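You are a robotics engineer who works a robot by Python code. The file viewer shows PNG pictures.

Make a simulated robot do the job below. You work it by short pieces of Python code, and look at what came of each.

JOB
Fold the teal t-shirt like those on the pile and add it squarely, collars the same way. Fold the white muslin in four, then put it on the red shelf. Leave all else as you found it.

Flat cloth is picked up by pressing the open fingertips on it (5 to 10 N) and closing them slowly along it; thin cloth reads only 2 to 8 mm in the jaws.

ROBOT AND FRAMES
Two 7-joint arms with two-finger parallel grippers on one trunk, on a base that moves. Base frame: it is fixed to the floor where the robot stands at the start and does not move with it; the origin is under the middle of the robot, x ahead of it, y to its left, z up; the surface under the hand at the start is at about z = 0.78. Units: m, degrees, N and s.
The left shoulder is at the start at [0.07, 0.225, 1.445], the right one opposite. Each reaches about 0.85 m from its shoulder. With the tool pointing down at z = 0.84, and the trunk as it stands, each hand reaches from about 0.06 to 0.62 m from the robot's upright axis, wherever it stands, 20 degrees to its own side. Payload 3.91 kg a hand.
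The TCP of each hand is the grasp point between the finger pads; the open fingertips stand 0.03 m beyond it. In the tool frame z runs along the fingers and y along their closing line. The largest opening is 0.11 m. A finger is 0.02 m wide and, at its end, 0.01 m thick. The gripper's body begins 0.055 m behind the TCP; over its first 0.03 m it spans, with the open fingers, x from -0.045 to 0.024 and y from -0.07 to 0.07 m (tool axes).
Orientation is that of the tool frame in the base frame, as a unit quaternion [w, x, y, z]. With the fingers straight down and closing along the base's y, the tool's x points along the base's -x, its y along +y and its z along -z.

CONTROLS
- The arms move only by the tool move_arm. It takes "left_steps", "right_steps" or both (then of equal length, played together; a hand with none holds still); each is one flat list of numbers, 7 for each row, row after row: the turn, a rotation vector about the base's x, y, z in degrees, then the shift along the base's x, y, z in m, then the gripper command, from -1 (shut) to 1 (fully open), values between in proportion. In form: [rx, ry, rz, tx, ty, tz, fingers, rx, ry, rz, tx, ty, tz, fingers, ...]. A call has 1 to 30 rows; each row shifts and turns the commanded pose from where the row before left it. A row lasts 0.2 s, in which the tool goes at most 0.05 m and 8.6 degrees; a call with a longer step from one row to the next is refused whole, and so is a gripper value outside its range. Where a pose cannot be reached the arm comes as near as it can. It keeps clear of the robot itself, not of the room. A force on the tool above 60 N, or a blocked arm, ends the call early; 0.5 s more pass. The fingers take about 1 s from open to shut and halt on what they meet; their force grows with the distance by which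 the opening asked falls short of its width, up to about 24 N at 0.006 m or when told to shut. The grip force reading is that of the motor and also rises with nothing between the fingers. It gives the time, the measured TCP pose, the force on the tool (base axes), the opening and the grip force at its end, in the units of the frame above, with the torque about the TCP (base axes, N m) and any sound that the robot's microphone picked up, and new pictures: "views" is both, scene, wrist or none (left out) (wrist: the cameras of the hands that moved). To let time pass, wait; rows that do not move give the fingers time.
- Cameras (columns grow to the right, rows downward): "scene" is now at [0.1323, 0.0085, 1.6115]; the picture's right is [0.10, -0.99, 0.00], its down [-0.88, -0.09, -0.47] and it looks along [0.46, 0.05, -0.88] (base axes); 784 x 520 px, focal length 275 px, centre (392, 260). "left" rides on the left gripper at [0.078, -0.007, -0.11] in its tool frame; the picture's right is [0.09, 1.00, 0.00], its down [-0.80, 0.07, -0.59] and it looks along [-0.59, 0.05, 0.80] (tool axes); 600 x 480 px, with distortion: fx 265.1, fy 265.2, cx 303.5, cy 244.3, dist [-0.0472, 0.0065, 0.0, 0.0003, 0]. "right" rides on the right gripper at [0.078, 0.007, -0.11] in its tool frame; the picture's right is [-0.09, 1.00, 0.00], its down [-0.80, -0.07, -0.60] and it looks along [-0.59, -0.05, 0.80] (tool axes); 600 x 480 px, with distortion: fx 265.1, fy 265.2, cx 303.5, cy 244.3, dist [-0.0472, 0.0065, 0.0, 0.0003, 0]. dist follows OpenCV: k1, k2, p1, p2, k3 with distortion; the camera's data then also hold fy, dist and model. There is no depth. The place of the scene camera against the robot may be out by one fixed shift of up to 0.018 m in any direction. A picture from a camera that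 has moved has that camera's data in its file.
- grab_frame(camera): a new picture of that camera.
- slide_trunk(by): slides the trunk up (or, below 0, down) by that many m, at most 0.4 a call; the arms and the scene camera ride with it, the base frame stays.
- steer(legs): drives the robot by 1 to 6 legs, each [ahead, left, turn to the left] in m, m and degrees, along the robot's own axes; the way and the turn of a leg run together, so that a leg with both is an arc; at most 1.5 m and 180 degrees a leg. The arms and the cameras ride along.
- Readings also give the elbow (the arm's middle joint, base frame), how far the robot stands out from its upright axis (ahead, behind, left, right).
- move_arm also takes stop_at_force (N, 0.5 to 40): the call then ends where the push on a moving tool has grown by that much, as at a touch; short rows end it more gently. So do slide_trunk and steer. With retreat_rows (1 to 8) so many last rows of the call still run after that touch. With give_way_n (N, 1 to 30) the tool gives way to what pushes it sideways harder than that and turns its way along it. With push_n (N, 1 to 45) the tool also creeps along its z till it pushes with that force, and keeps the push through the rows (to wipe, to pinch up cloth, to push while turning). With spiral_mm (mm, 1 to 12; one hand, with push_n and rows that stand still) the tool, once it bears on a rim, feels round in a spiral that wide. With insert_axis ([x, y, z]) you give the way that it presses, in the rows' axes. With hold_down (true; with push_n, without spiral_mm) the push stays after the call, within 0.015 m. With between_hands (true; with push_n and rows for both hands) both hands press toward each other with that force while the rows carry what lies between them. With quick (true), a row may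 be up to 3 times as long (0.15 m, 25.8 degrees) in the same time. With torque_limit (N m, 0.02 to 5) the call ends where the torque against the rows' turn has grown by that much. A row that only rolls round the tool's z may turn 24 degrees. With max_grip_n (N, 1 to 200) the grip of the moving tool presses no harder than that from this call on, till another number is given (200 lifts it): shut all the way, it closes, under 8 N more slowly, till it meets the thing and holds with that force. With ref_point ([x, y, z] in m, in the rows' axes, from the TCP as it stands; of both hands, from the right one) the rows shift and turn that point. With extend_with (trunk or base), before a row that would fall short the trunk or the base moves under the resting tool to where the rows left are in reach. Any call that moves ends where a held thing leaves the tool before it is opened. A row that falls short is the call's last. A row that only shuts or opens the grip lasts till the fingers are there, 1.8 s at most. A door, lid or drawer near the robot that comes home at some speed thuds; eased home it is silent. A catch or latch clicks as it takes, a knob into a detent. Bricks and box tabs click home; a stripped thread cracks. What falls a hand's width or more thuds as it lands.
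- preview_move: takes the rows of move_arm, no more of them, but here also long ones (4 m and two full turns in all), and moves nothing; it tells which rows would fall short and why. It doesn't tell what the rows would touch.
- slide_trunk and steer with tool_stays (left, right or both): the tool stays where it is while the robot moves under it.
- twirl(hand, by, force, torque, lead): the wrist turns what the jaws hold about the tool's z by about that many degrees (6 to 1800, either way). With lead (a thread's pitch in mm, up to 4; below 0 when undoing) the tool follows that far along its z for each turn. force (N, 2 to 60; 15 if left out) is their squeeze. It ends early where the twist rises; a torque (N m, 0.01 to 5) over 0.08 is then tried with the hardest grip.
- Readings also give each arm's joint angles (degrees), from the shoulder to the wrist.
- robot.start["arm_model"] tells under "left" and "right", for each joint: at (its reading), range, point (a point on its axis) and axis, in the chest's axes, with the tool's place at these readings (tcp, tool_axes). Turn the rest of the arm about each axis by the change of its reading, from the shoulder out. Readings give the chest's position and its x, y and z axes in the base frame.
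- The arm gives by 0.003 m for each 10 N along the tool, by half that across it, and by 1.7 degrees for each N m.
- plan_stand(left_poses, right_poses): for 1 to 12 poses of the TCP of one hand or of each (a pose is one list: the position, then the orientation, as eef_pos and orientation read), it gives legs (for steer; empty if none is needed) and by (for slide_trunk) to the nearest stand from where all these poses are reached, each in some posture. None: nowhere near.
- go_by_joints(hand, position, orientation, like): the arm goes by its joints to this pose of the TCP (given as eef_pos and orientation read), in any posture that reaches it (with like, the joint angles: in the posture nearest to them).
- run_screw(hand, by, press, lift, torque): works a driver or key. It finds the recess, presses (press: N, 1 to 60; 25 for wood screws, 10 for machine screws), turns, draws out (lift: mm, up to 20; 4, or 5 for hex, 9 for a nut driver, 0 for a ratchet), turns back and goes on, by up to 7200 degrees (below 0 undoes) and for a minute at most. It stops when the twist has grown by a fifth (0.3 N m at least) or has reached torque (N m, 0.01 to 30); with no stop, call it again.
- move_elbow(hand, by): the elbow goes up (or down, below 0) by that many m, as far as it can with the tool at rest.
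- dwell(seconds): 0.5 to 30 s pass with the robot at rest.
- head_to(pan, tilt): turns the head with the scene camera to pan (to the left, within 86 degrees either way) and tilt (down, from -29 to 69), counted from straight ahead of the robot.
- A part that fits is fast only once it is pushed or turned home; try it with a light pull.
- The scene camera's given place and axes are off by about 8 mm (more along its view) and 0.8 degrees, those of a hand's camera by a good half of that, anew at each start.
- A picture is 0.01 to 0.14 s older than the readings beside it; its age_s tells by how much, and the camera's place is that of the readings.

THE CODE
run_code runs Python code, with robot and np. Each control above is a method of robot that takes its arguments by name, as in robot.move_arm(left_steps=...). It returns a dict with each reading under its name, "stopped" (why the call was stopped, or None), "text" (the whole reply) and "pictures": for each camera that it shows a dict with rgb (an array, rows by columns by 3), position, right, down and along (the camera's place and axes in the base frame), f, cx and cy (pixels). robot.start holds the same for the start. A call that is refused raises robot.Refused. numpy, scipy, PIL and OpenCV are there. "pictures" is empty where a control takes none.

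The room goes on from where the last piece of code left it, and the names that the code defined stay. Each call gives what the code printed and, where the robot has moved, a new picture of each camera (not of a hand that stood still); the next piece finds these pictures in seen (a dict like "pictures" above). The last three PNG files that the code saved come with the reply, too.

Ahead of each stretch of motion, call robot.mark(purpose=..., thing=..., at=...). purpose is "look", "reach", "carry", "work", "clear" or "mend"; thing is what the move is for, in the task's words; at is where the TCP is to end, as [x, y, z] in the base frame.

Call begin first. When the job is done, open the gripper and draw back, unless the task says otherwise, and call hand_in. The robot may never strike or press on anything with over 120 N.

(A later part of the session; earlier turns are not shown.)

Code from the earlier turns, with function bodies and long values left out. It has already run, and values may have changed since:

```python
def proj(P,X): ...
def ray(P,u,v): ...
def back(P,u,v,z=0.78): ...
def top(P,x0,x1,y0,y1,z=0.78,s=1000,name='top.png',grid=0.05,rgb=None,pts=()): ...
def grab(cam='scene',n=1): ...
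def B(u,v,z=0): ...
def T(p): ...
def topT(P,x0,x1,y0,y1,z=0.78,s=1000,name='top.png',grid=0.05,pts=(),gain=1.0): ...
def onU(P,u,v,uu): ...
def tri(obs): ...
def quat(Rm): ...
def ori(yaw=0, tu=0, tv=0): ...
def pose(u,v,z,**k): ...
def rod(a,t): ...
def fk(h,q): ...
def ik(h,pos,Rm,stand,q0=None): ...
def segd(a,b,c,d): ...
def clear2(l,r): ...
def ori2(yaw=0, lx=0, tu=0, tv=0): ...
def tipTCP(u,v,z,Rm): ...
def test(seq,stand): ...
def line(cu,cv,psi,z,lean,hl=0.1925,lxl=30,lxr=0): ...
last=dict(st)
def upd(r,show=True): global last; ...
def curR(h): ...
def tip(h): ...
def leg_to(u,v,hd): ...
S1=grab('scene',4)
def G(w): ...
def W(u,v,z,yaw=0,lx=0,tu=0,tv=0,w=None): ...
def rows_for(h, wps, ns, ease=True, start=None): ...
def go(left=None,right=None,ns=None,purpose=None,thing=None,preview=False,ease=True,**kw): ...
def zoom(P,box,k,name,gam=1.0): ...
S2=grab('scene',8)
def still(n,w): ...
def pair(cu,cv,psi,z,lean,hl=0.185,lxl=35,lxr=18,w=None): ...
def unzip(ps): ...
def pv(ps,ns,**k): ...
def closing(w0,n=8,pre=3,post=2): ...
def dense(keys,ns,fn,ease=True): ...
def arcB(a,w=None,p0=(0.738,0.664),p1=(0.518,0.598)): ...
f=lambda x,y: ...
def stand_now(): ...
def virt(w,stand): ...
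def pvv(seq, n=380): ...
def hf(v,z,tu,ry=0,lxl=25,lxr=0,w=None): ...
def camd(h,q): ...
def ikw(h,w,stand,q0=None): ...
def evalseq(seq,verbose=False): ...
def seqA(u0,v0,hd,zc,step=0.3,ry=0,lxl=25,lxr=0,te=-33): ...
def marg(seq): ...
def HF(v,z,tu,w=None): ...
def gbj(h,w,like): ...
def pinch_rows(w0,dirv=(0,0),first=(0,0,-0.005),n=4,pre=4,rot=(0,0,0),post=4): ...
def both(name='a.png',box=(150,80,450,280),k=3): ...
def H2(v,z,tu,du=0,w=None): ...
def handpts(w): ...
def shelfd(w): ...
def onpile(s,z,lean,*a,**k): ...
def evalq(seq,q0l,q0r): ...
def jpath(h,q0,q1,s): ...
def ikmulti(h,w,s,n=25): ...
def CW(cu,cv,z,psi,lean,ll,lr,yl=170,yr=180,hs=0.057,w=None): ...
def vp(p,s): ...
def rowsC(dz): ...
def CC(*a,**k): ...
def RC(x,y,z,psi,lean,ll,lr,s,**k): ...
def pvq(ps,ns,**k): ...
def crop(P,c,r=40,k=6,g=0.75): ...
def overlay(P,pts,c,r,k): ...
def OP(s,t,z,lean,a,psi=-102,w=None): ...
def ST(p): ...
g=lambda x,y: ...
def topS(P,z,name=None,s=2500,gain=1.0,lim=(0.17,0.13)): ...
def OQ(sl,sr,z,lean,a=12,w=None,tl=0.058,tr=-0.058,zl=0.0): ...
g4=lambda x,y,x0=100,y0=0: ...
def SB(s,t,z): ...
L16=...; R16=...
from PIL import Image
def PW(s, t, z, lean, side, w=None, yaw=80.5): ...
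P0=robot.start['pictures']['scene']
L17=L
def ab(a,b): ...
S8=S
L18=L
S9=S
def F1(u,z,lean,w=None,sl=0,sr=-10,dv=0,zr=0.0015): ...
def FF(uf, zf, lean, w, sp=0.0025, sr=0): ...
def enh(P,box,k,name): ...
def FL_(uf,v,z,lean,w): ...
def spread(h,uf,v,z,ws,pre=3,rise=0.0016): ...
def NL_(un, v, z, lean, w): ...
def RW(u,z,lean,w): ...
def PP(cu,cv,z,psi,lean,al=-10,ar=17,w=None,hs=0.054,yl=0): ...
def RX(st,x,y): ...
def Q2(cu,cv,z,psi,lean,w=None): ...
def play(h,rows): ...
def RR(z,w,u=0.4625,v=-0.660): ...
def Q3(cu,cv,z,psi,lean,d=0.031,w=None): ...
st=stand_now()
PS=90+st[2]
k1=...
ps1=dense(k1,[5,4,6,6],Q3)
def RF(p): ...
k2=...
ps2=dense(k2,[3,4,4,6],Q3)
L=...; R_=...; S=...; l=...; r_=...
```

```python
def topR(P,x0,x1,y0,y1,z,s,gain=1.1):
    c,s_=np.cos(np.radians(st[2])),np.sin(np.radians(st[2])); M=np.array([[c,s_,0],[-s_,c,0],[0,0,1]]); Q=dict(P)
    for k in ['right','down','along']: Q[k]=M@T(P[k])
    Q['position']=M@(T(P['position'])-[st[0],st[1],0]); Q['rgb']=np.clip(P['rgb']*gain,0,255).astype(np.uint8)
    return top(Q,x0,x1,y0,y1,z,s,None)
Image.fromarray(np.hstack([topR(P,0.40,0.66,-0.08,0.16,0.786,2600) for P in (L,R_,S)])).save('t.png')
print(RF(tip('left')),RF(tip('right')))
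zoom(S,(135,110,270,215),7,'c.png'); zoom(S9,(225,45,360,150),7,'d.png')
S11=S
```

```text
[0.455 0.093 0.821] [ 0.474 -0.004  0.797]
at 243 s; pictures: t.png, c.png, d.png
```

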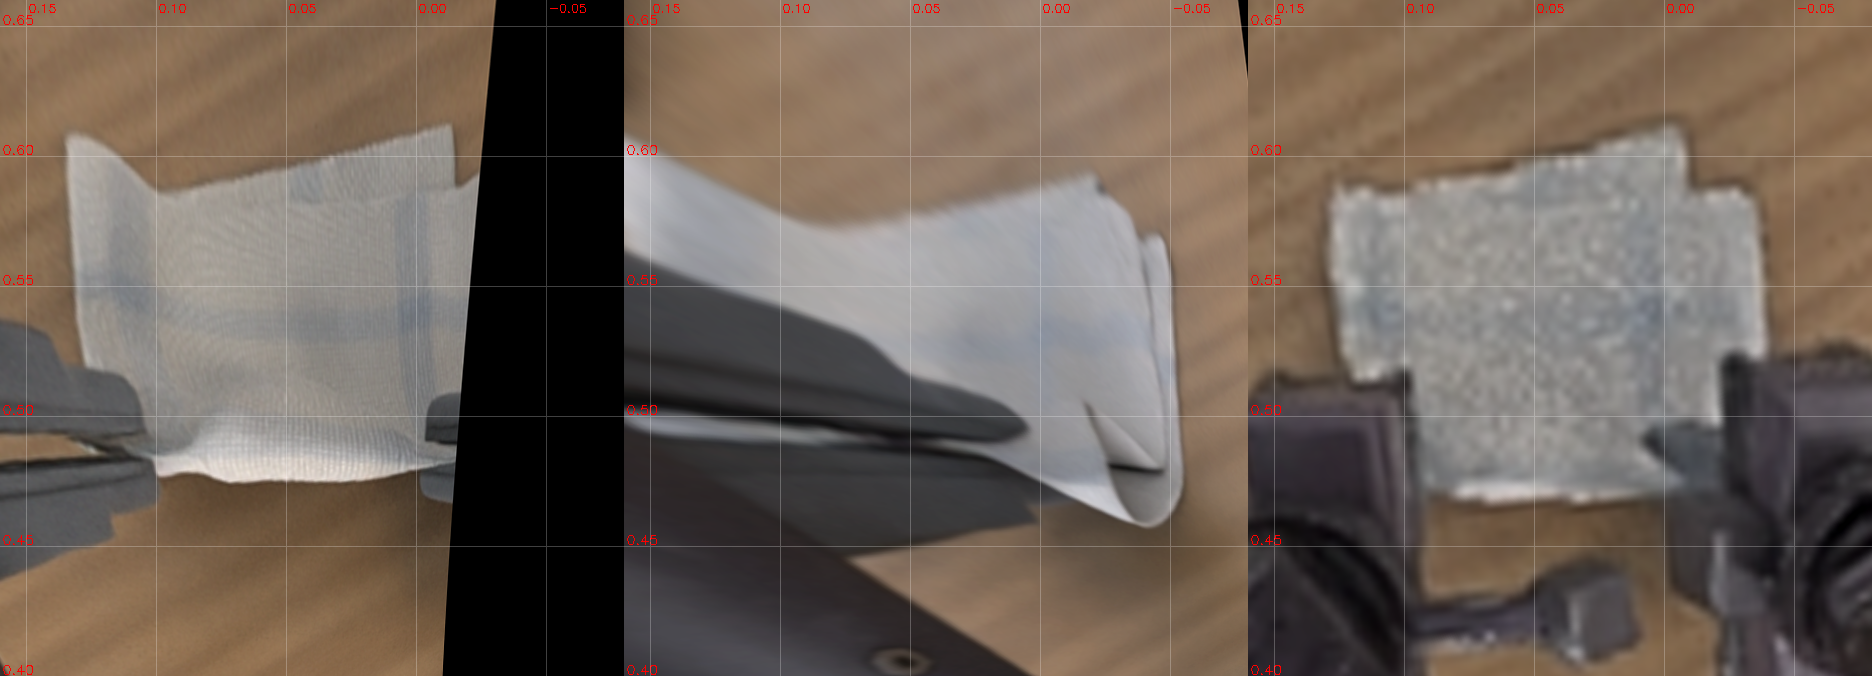

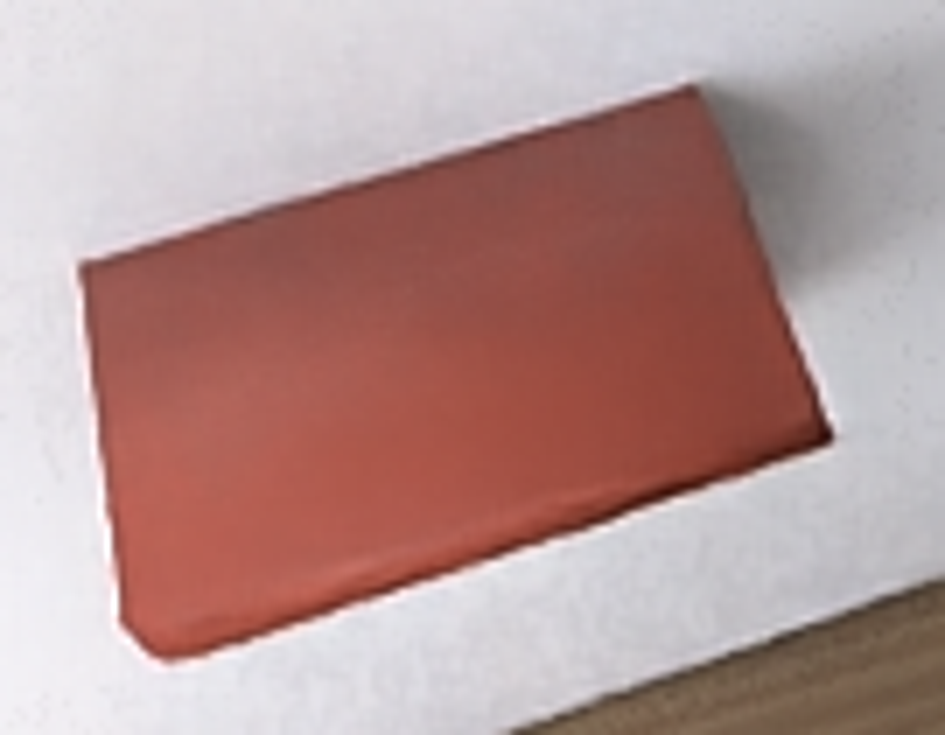

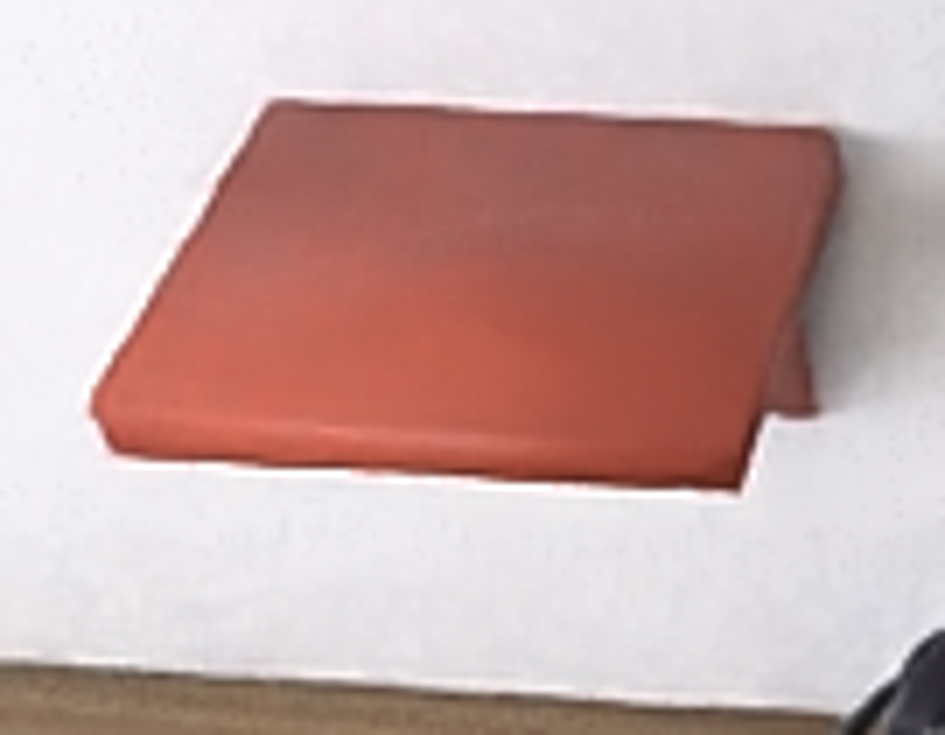

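```python
pts={'BL':((82,266),(270,103)),'BR':((695,86),(830,130)),'FLtop':((122,620),(93,400)),'FLbot':((165,662),(118,452)),'FRbot':((833,438),(741,491))}
for n,(a,b) in pts.items():
    A=(S11,135+a[0]/7,110+a[1]/7); Bq=(S9,225+b[0]/7,45+b[1]/7); p=tri([A,Bq]); print(n,T(p).round(3),np.round(proj(S11,p)-A[1:],1), 'on z1.06',T(back(*A,1.06)).round(3),T(back(*Bq,1.06)).round(3))
for n,P in (('S0',P0),('S1',S1),('S2',S2),('S8',S8),('S11',S11)):
    pass
Image.fromarray(np.hstack([topT(P,0.80,1.12,-0.45,-0.12,z=1.06,s=1400,name=None) for P in (P0,S1,S9,S11)])).save('t.png')
print(T(tri([(L,23,197),(L,23,197.01),(R_,60,355)])) if 0 else '')
```

```text
BL [ 1.083 -0.165  1.055] [-0.1 -0.3] on z1.06 [ 1.073 -0.168  1.06 ] [ 1.075 -0.17   1.06 ]
BR [ 1.074 -0.399  1.061] [-0.  -0.4] on z1.06 [ 1.073 -0.398  1.06 ] [ 1.077 -0.398  1.06 ]
FLtop [ 0.889 -0.161  1.053] [-0.  -0.1] on z1.06 [ 0.88  -0.165  1.06 ] [ 0.88  -0.168  1.06 ]
FLbot [ 0.888 -0.161  1.033] [-0.1 -0.4] on z1.06 [ 0.854 -0.177  1.06 ] [ 0.852 -0.188  1.06 ]
FRbot [ 0.884 -0.397  1.037] [-0.  -0.3] on z1.06 [ 0.854 -0.4    1.06 ] [ 0.852 -0.409  1.06 ]
at 243 s; pictures: t.png
```

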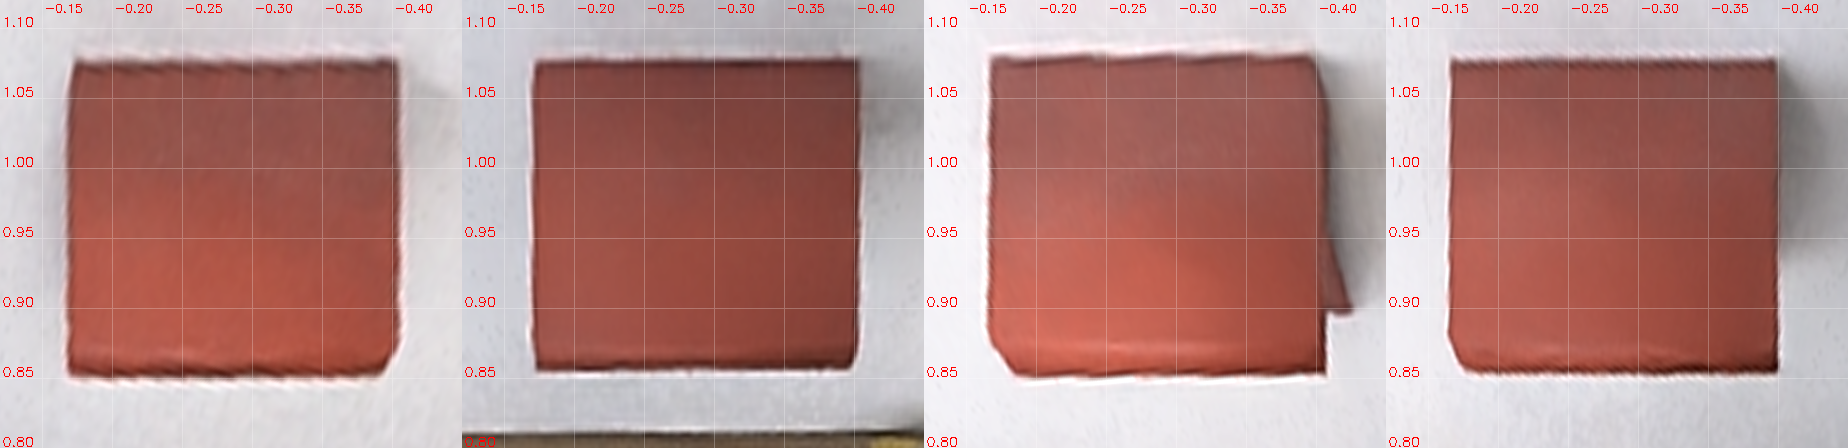

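```python
st=stand_now(); SF=(0.19,-0.305,0,st[3])
k3=[k2[-1],(*RX(st,0.52,0.042),0.87,PS,38,0.031),(*RX(st,0.56,0.035),0.98,PS,40,0.031),(*RX(st,0.60,0.026),1.22,PS,50,0.031)]
ps3=dense(k3,[4,4,9],Q3)
ks=[(0.79,-0.279,1.22,90,50),(1.047,-0.279,1.21,90,50),(1.01,-0.279,1.165,90,48),(0.97,-0.279,1.125,90,48),(0.925,-0.279,1.076,90,48),(0.86,-0.279,1.08,90,48)]
evalq([(*Q3(*k),st) for k in k3]+[(*Q3(*k),SF) for k in ks],last['left_joint angles'],last['right_joint angles'])
vs=[tuple(virt(w,SF) for w in Q3(*k)) for k in ks]
pv([Q3(*k) for k in k3[1:]]+vs[1:],[2,3,5,6,2,2,3,2])
for k in ks: print([ (round(handpts(w)[:,0].max(),3),round(shelfd(w),3)) for w in Q3(*k)])
print(go(*unzip(ps3),[1]*len(ps3),preview=True,ease=False)['text'])
```

```text
l e0.000 [ -7  20 -43  90  19 -38 120] cam0.181 r e0.000 [ -2  11 -33  75  -9 -20 -56] cam0.167 clr 0.219 shelf 0.299
l e0.000 [ -4  17 -35  98  12 -52 117] cam0.177 r e0.000 [  3  13 -30  84 -18 -33 -48] cam0.157 clr 0.219 shelf 0.273
l e0.000 [  6  19 -33 108   2 -67 125] cam0.175 r e0.000 [  9  13 -24  95 -30 -45 -38] cam0.144 clr 0.219 shelf 0.282
l e0.000 [ 24   9 -27 120   0 -91 117] cam0.158 r e0.000 [ 46  31 -37 108 -61 -44  16] cam0.139 clr 0.219 shelf 0.359
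l e0.000 [ 24   9 -27 120   0 -91 117] cam0.158 r e0.000 [ 57  38 -51 109 -55 -38  24] cam0.147 clr 0.219 shelf 0.200
l e0.000 [ 60  -5 -16  50  -7 -60 113] cam0.172 r e0.000 [  89   -3 -105   14  -28   20   24] cam0.186 clr 0.218 shelf 0.162
l e0.000 [ 50  -3 -18  62  -7 -63 114] cam0.171 r e0.000 [ 65   3 -29  36 -40 -29 -35] cam0.157 clr 0.219 shelf 0.124
l e0.000 [ 40   1 -21  73  -6 -64 117] cam0.172 r e0.000 [ 45  -8   0  56 -29 -49 -68] cam0.153 clr 0.219 shelf 0.084
l e0.000 [ 31   6 -26  82  -5 -62 121] cam0.175 r e0.000 [ 35  -1 -10  66 -32 -44 -57] cam0.151 clr 0.219 shelf 0.035
l e0.000 [ 22  11 -29  98  -2 -68 123] cam0.174 r e0.000 [ 26   9 -19  85 -36 -45 -39] cam0.144 clr 0.219 shelf 0.044
every row is in reach
[(np.float64(0.766), np.float64(0.2)), (np.float64(0.79), np.float64(0.172))]
[(np.float64(1.023), np.float64(0.162)), (np.float64(1.047), np.float64(0.128))]
[(np.float64(0.987), np.float64(0.124)), (np.float64(1.012), np.float64(0.088))]
[(np.float64(0.947), np.float64(0.084)), (np.float64(0.972), np.float64(0.052))]
[(np.float64(0.902), np.float64(0.035)), (np.float64(0.927), np.float64(0.014))]
[(np.float64(0.837), np.float64(0.044)), (np.float64(0.862), np.float64(0.018))]
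left rows 17 max step 0.034 m 1.6 deg
right rows 17 max step 0.035 m 1.6 deg
every row is in reach
every row is in reach
at 243 s; pictures: scene
```

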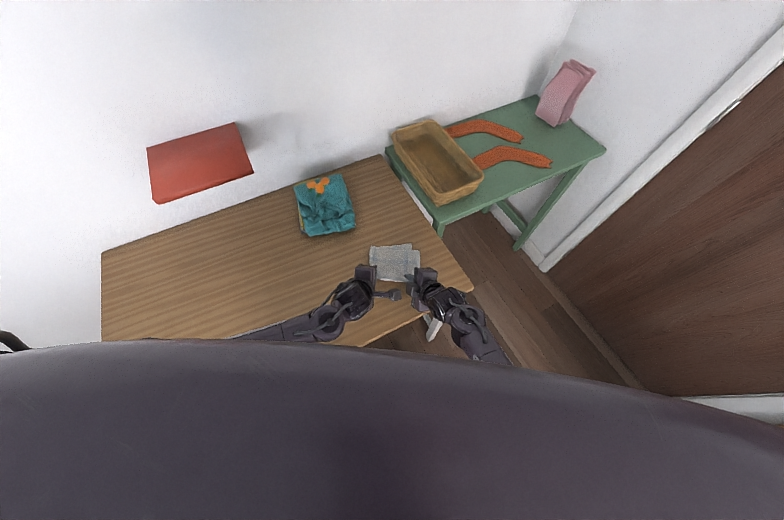

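```python
l,r_=unzip(ps3)
for w in l+r_: w['w']=0
go(l,r_,[1]*len(ps3),'carry','white muslin',ease=False)
if last['stopped'] is None and last['left_grip_width']>0.003:
    robot.mark(purpose='carry',thing='white muslin',at=[float(x) for x in B(0.79,-0.34,1.24)])
    upd(robot.steer(legs=[leg_to(0.21,-0.305,0)]))
L=grab('left',4); R_=grab('right',4); S=grab('scene',4)
zoom(S,(310,60,500,240),5,'c.png'); both('a.png',(100,0,430,290),3)
```

```text
left rows 17 max step 0.034 m 1.6 deg
right rows 17 max step 0.035 m 1.6 deg
t 247.1 stopped None
left tip(T) [ 0.6476 -0.6619  1.2396] F [1.5, -1.3, -1.6] w 0.0045 ff 5.7 q [22.4, 3.6, -19.2, 121.0, -25.8, -92.1, 134.1]
right tip(T) [ 0.6149 -0.7557  1.2201] F [1.5, 0.0, -1.4] w 0.003 ff 19.5 q [25.5, -9.7, 0.3, 108.4, -74.5, -72.4, -20.5]
stand [ 0.124 -0.408] -33.2 chest z 1.4003
t 250.2 stopped None
left tip(T) [ 0.7861 -0.2332  1.2397] F [2.1, -1.1, 2.2] w 0.0043 ff 5.8 q [22.4, 3.6, -19.2, 121.0, -25.8, -92.1, 134.1]
right tip(T) [ 0.8096 -0.3296  1.2197] F [-1.0, 1.2, -0.1] w 0.003 ff 19.9 q [26.3, -7.1, -1.4, 108.3, -75.3, -70.7, -17.0]
stand [ 0.21  -0.306] -0.1 chest z 1.4001
at 251 s; pictures: scene, right, left, c.png, a.png
```

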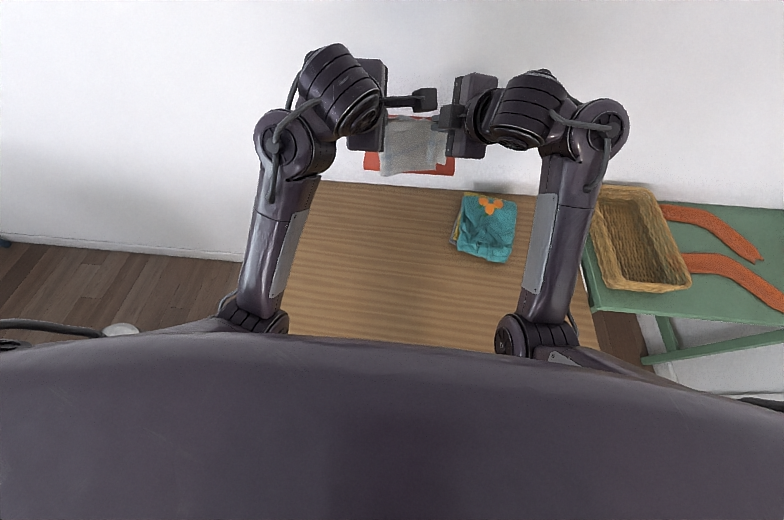

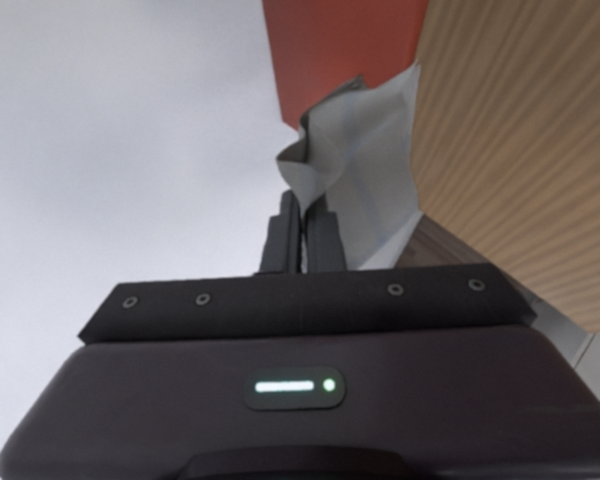

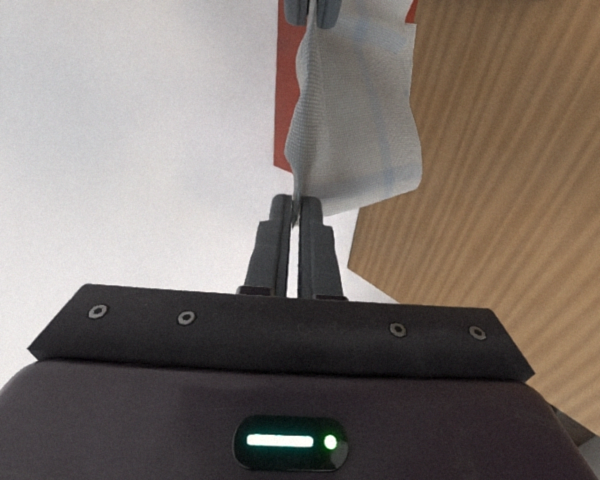

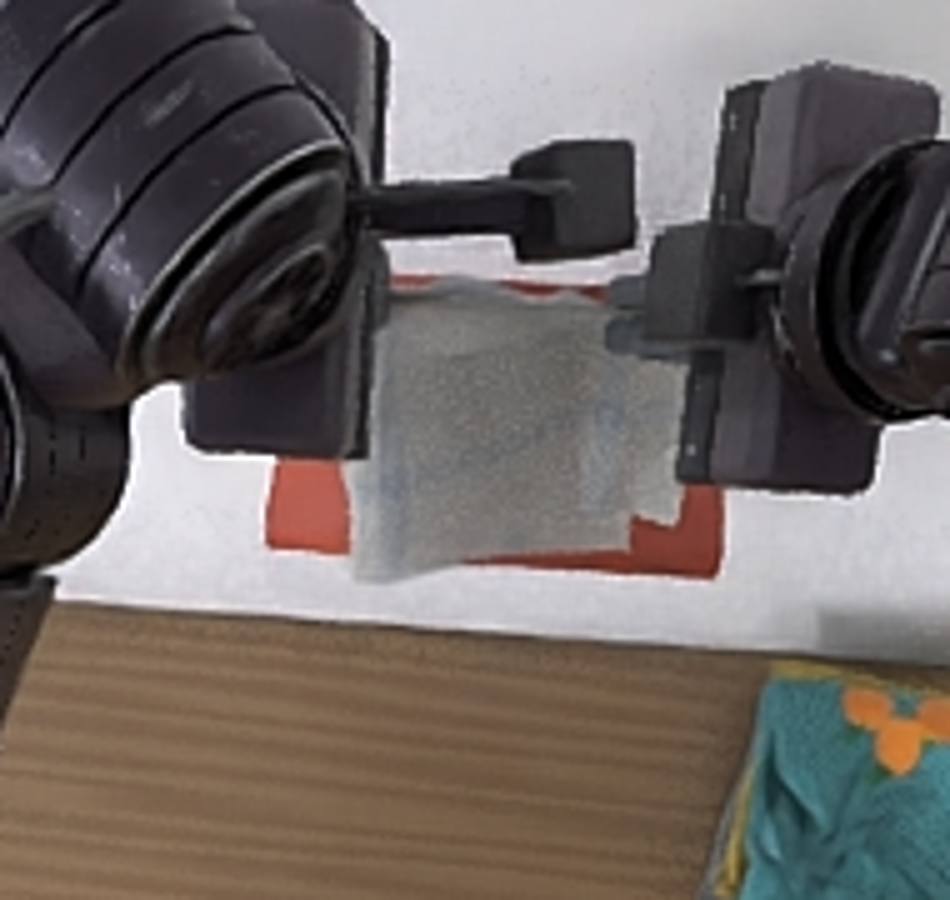

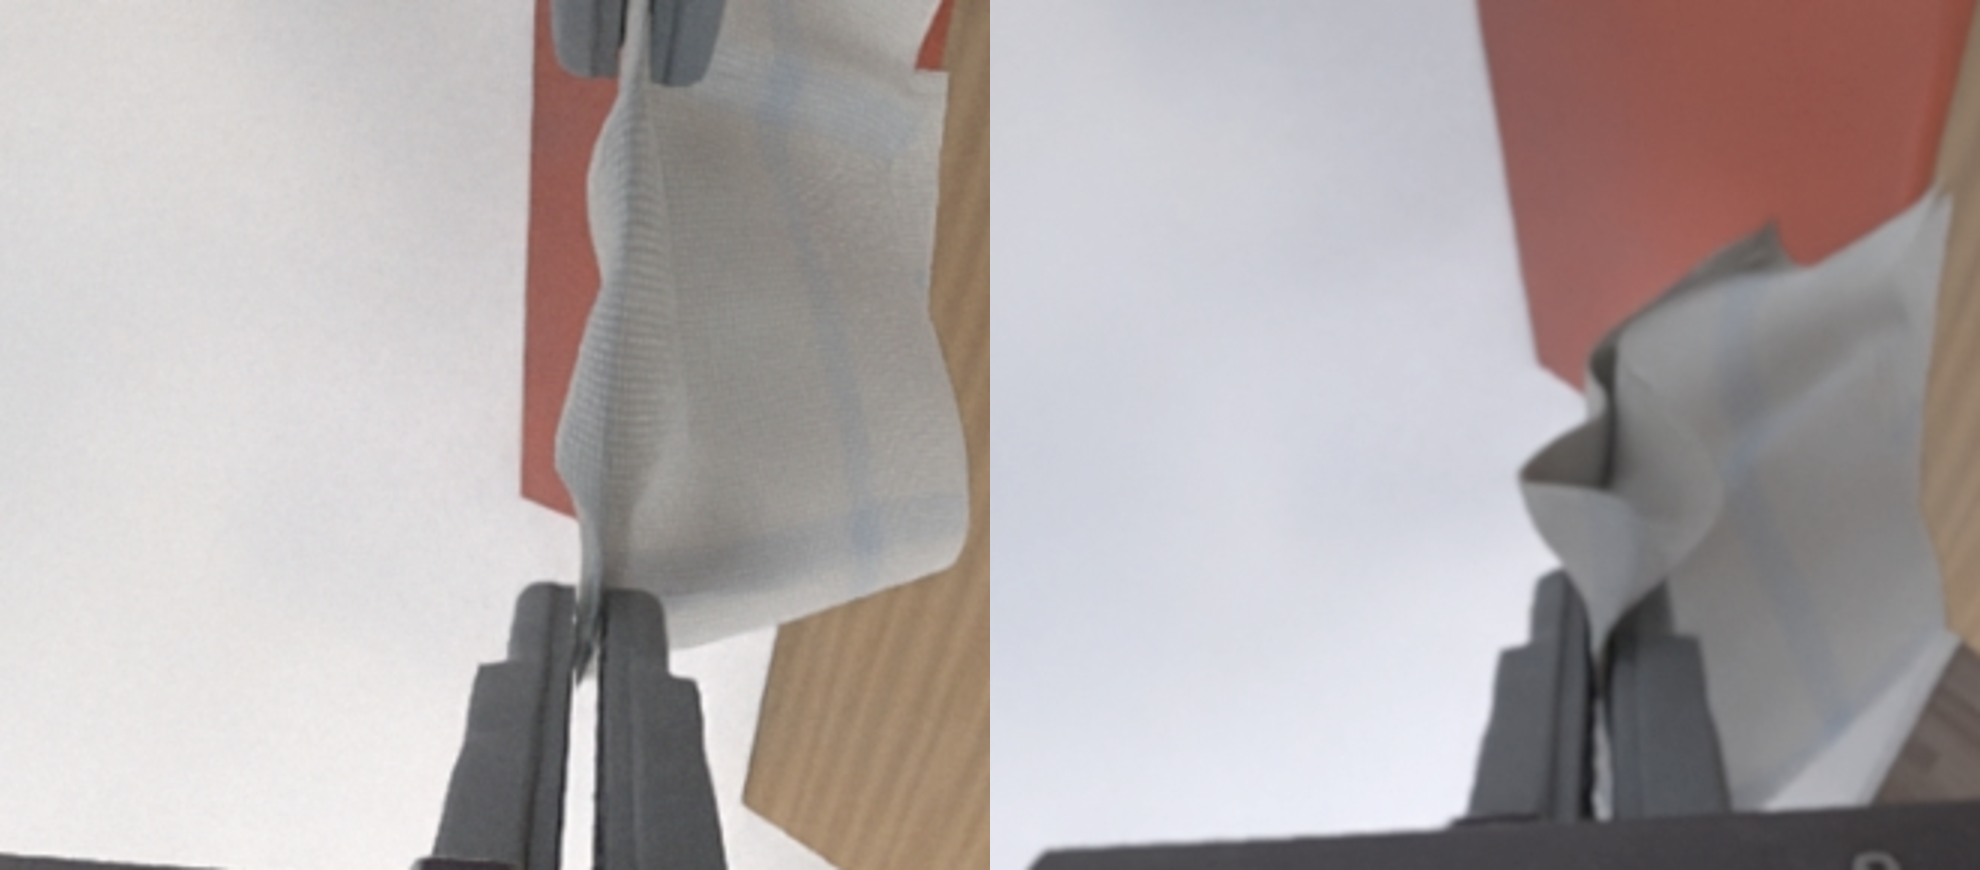

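```python
L20,R20=L,R_
print('shelf BL',T(tri([(L,274.3,165.7),(R_,282.7,121)])).round(3))
print('on z=1.06: L',T(back(L,274.3,165.7,1.06)).round(3),'R',T(back(R_,282.7,121,1.06)).round(3),'R back edge',T(back(R_,263,1,1.06)).round(3),'R front',T(back(R_,424,10,1.06)).round(3))
print('wall/table corner',T(back(L,348,268,0.781)).round(3))
for n,a,b,c in [('left bottom',(418,188),(421,211),(381.8,176.6)),('inner corner',(415.7,24),(420,65),(436,169.6))]:
    print(n,T(tri([(L,*a),(R_,*b)])).round(3),T(tri([(L,*a),(R_,*b),(S,*c)])).round(3))
print(T(L['position']).round(3),T(R_['position']).round(3))
for k,P in (('L16',L16),('R16',R16),('L17',L17),('L18',L18)): print(k,T(P['position']).round(3),proj(P,B(0.868,-0.40,1.06)).round(),proj(P,B(1.067,-0.40,1.06)).round())
```

```text
shelf BL [ 1.067 -0.169  1.058]
on z=1.06: L [ 1.07  -0.169  1.06 ] R [ 1.061 -0.173  1.06 ] R back edge [ 1.058 -0.336  1.06 ] R front [ 0.854 -0.371  1.06 ]
wall/table corner [1.062 0.17  0.781]
left bottom [ 0.785 -0.223  1.092] [ 0.784 -0.231  1.104]
inner corner [ 0.831 -0.353  1.089] [ 0.83  -0.353  1.095]
[ 0.677 -0.298  1.339] [ 0.734 -0.461  1.275]
L16 [ 0.63  -0.488  1.018] [ 21. 378.] [ 29. 310.]
R16 [ 0.615 -0.675  0.985] [160. 369.] [118. 288.]
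L17 [ 0.799 -0.564  1.02 ] [ 44. 665.] [-230.  428.]
L18 [ 0.759 -0.564  1.035] [ 16. 533.] [-201.  366.]
at 251 s; pictures: none, as the robot has not moved
```

```python
st=stand_now()
k4=[(0.8096,-0.2812,1.22,90,50,0.031),(0.93,-0.280,1.218,85,50,0.031),(1.053,-0.279,1.205,76,50,0.031)]
ps4=dense(k4,[6,7],Q3)
k5=[k4[-1],(1.050,-0.279,1.181,76,50,0.031),(1.006,-0.279,1.167,81,50,0.031),(0.967,-0.279,1.133,86,50,0.031),(0.926,-0.279,1.078,90,50,0.031)]
ps5=dense(k5,[3,4,4,6],Q3)
print([w['p'].round(3) for w in ps4[-1]],[round(handpts(w)[:,0].max(),3) for w in ps4[-1]])
ok=pv(ps4+ps5,[1]*(len(ps4)+len(ps5)),ease=False)
if ok:
    l,r_=unzip(ps4)
    for w in l+r_: w['w']=0
    go(l,r_,[1]*len(ps4),'carry','white muslin',ease=False)
    L=grab('left',4); R_=grab('right',4); S=grab('scene',4)
    zoom(S,(320,30,480,190),6,'c.png'); both('a.png',(150,0,520,290),3)
```

```text
[array([ 1.042, -0.226,  1.225]), array([ 1.041, -0.326,  1.205])] [np.float64(1.042), np.float64(1.041)]
every row is in reach
left rows 13 max step 0.025 m 1.7 deg
right rows 13 max step 0.023 m 1.7 deg
t 256.6 stopped None
left tip(T) [ 1.042  -0.2269  1.2254] F [2.7, -0.2, 2.2] w 0.0043 ff 5.4 q [59.4, -2.1, -6.0, 51.8, -28.2, -57.8, 111.7]
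right tip(T) [ 1.0408 -0.3266  1.2049] F [0.7, 0.8, -0.5] w 0.003 ff 19.6 q [59.0, -0.2, -24.8, 51.6, -23.9, -47.3, -37.1]
stand [ 0.21  -0.306] -0.1 chest z 1.4
at 257 s; pictures: scene, right, left, c.png
```

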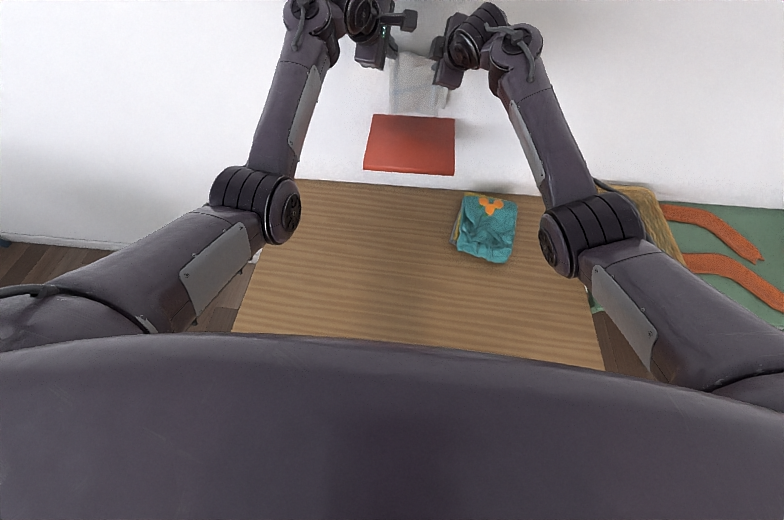

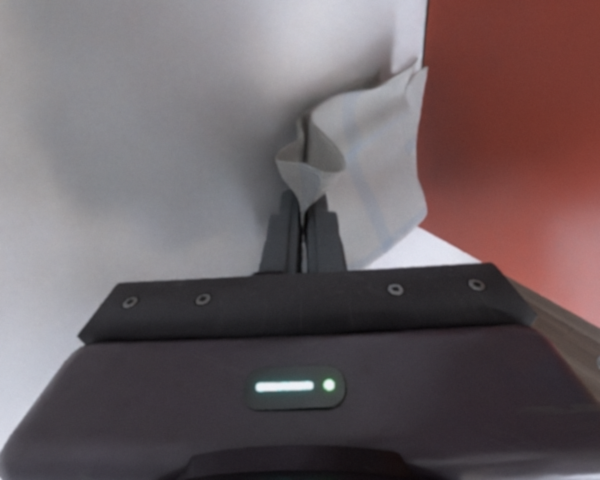

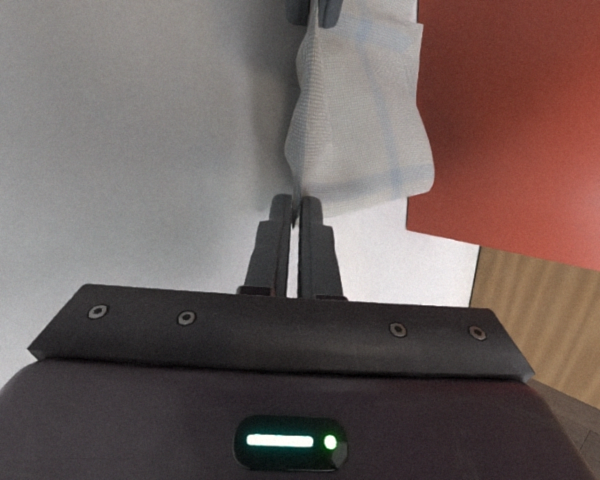

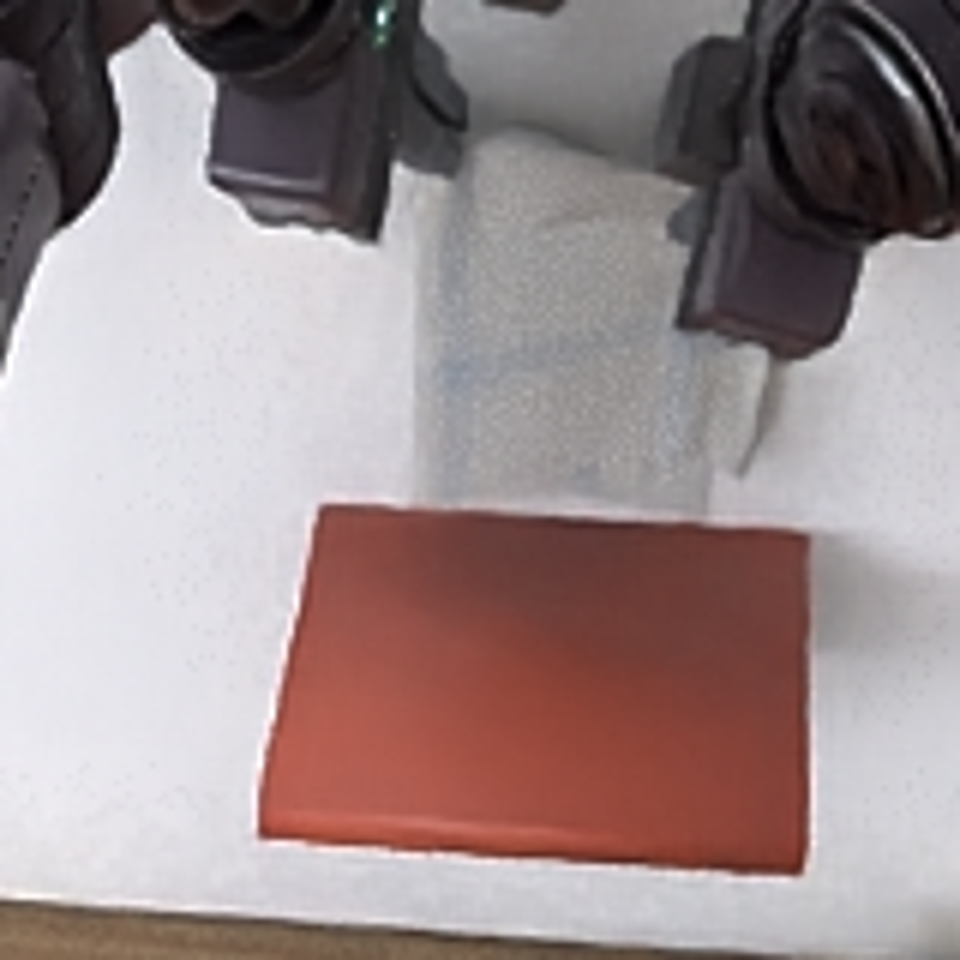

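```python
print('shelf BL',T(tri([(L,407,228),(L20,274.3,165.7),(R20,282.7,121)])).round(3),T(tri([(L,407,228),(L20,274.3,165.7)])).round(3))
for n,a,b in [('left bottom',(430,191),(425,220)),('inner corner',(423,25),(428,67))]:
    print(n,T(tri([(L,*a),(R_,*b)])).round(3))
print('shelf left edge',T(back(L,590,267,1.058)).round(3))
```

```text
shelf BL [ 1.065 -0.17   1.06 ] [ 1.06  -0.172  1.067]
left bottom [ 1.03  -0.217  1.084]
inner corner [ 1.052 -0.352  1.072]
shelf left edge [ 0.916 -0.167  1.058]
at 257 s; pictures: none, as the robot has not moved
```

```python
k5=[k4[-1],(1.049,-0.279,1.181,76,50,0.031),(1.006,-0.278,1.168,81,50,0.031),(0.968,-0.277,1.134,86,50,0.031),(0.928,-0.277,1.080,90,50,0.031)]
ps5=dense(k5,[3,4,4,6],Q3)
if pv(ps5,[1]*len(ps5),ease=False):
    l,r_=unzip(ps5)
    for w in l+r_: w['w']=0
    go(l,r_,[1]*len(ps5),'carry','white muslin',ease=False)
    L=grab('left',4); R_=grab('right',4); S=grab('scene',4)
    zoom(S,(335,70,485,200),6,'c.png')
    Image.fromarray(np.hstack([topT(P,0.82,1.10,-0.43,-0.14,z=1.062,s=2200,name=None) for P in (L,R_,S)])).save('t.png')
```

```text
every row is in reach
left rows 17 max step 0.017 m 1.8 deg
right rows 17 max step 0.014 m 1.8 deg
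t 265.0 stopped None
left tip(T) [ 0.9043 -0.2289  1.099 ] F [2.7, 0.2, 2.7] w 0.0043 ff 5.6 q [27.9, 11.3, -29.5, 90.2, -5.6, -62.6, 126.1]
right tip(T) [ 0.9277 -0.3263  1.0801] F [1.1, 0.4, -1.0] w 0.003 ff 19.6 q [33.8, 9.2, -23.7, 75.1, -33.2, -39.9, -39.2]
stand [ 0.21  -0.306] -0.1 chest z 1.3998
at 265 s; pictures: scene, right, left, c.png, t.png
```

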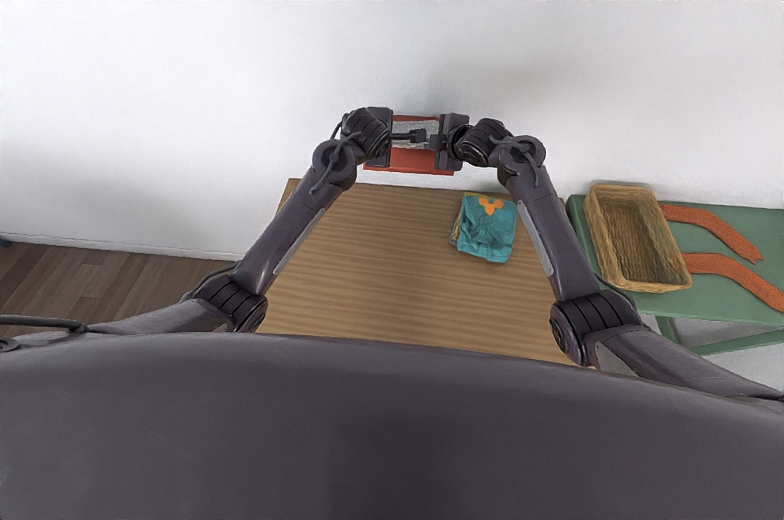

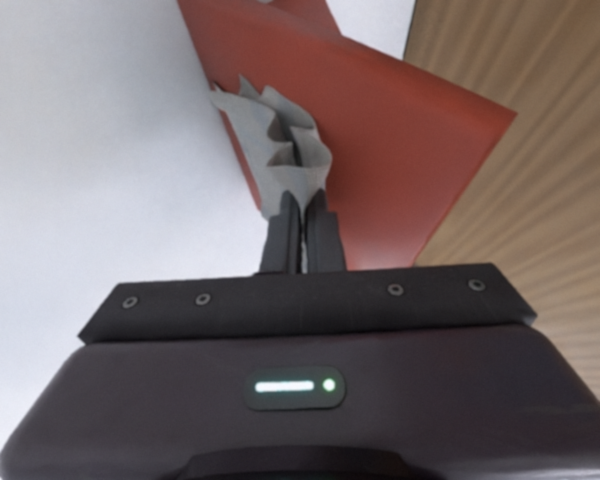

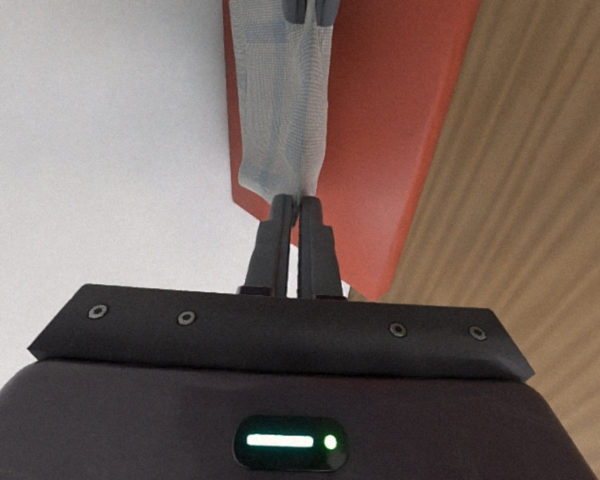

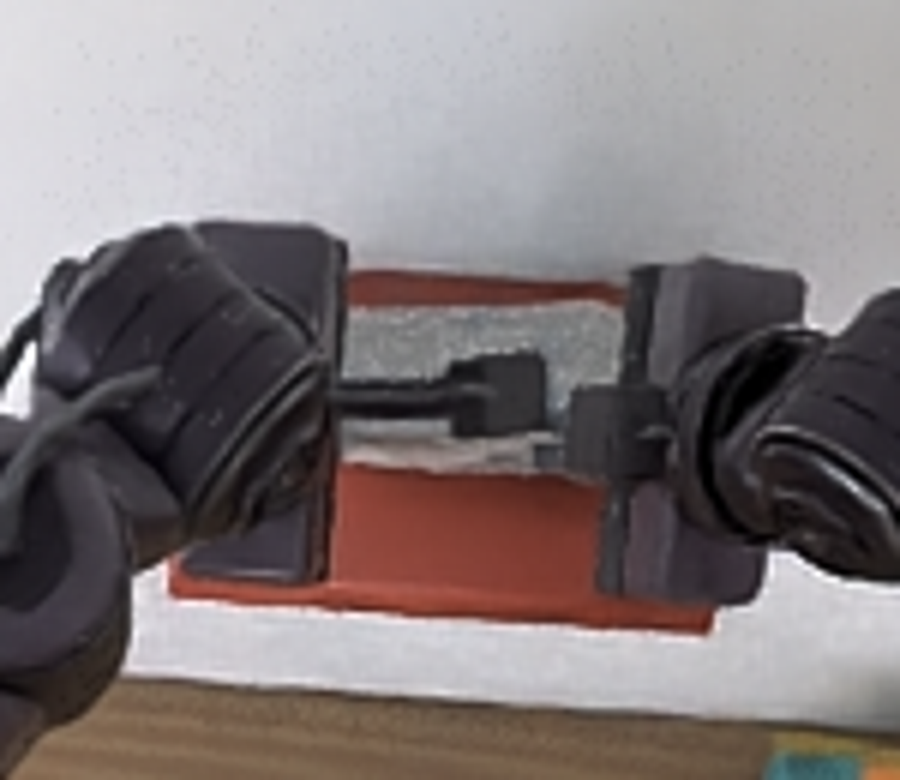

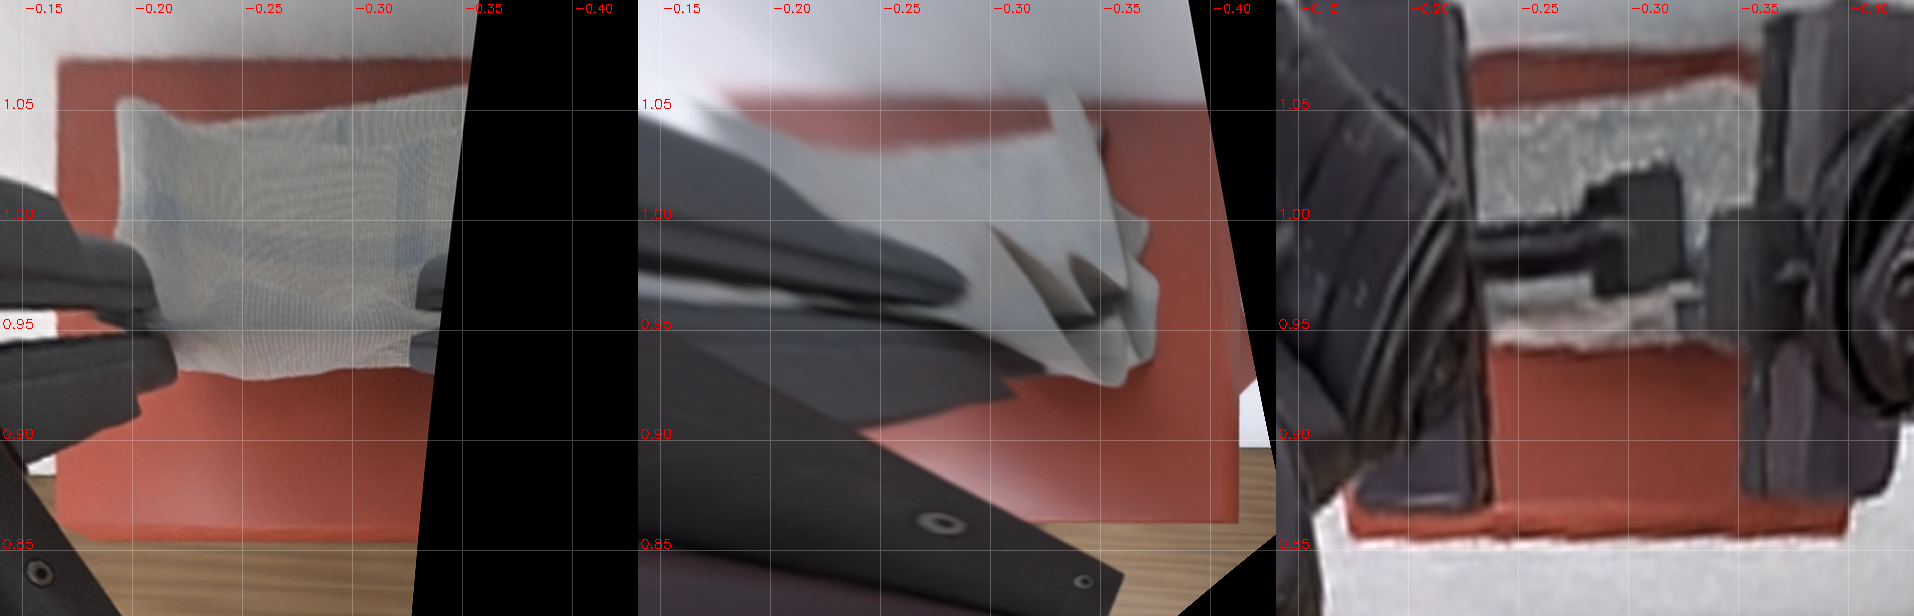

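```python
R_=grab('right',10); L=grab('left',6)
def enh2(P,box,k,name,lo=40,hi=175):
    a=P['rgb'][box[1]:box[3],box[0]:box[2]].astype(float)
    Image.fromarray(np.clip((a-lo)/(hi-lo)*255,0,255).astype(np.uint8)).resize((int((box[2]-box[0])*k),int((box[3]-box[1])*k)),Image.BICUBIC).save(name)
enh2(R_,(190,55,360,235),6,'b.png'); enh2(L,(200,0,370,230),5,'a.png',50,190)
print(T(R_['position']).round(3))
```

```text
[ 0.853 -0.457  1.136]
at 266 s; pictures: b.png, a.png
```

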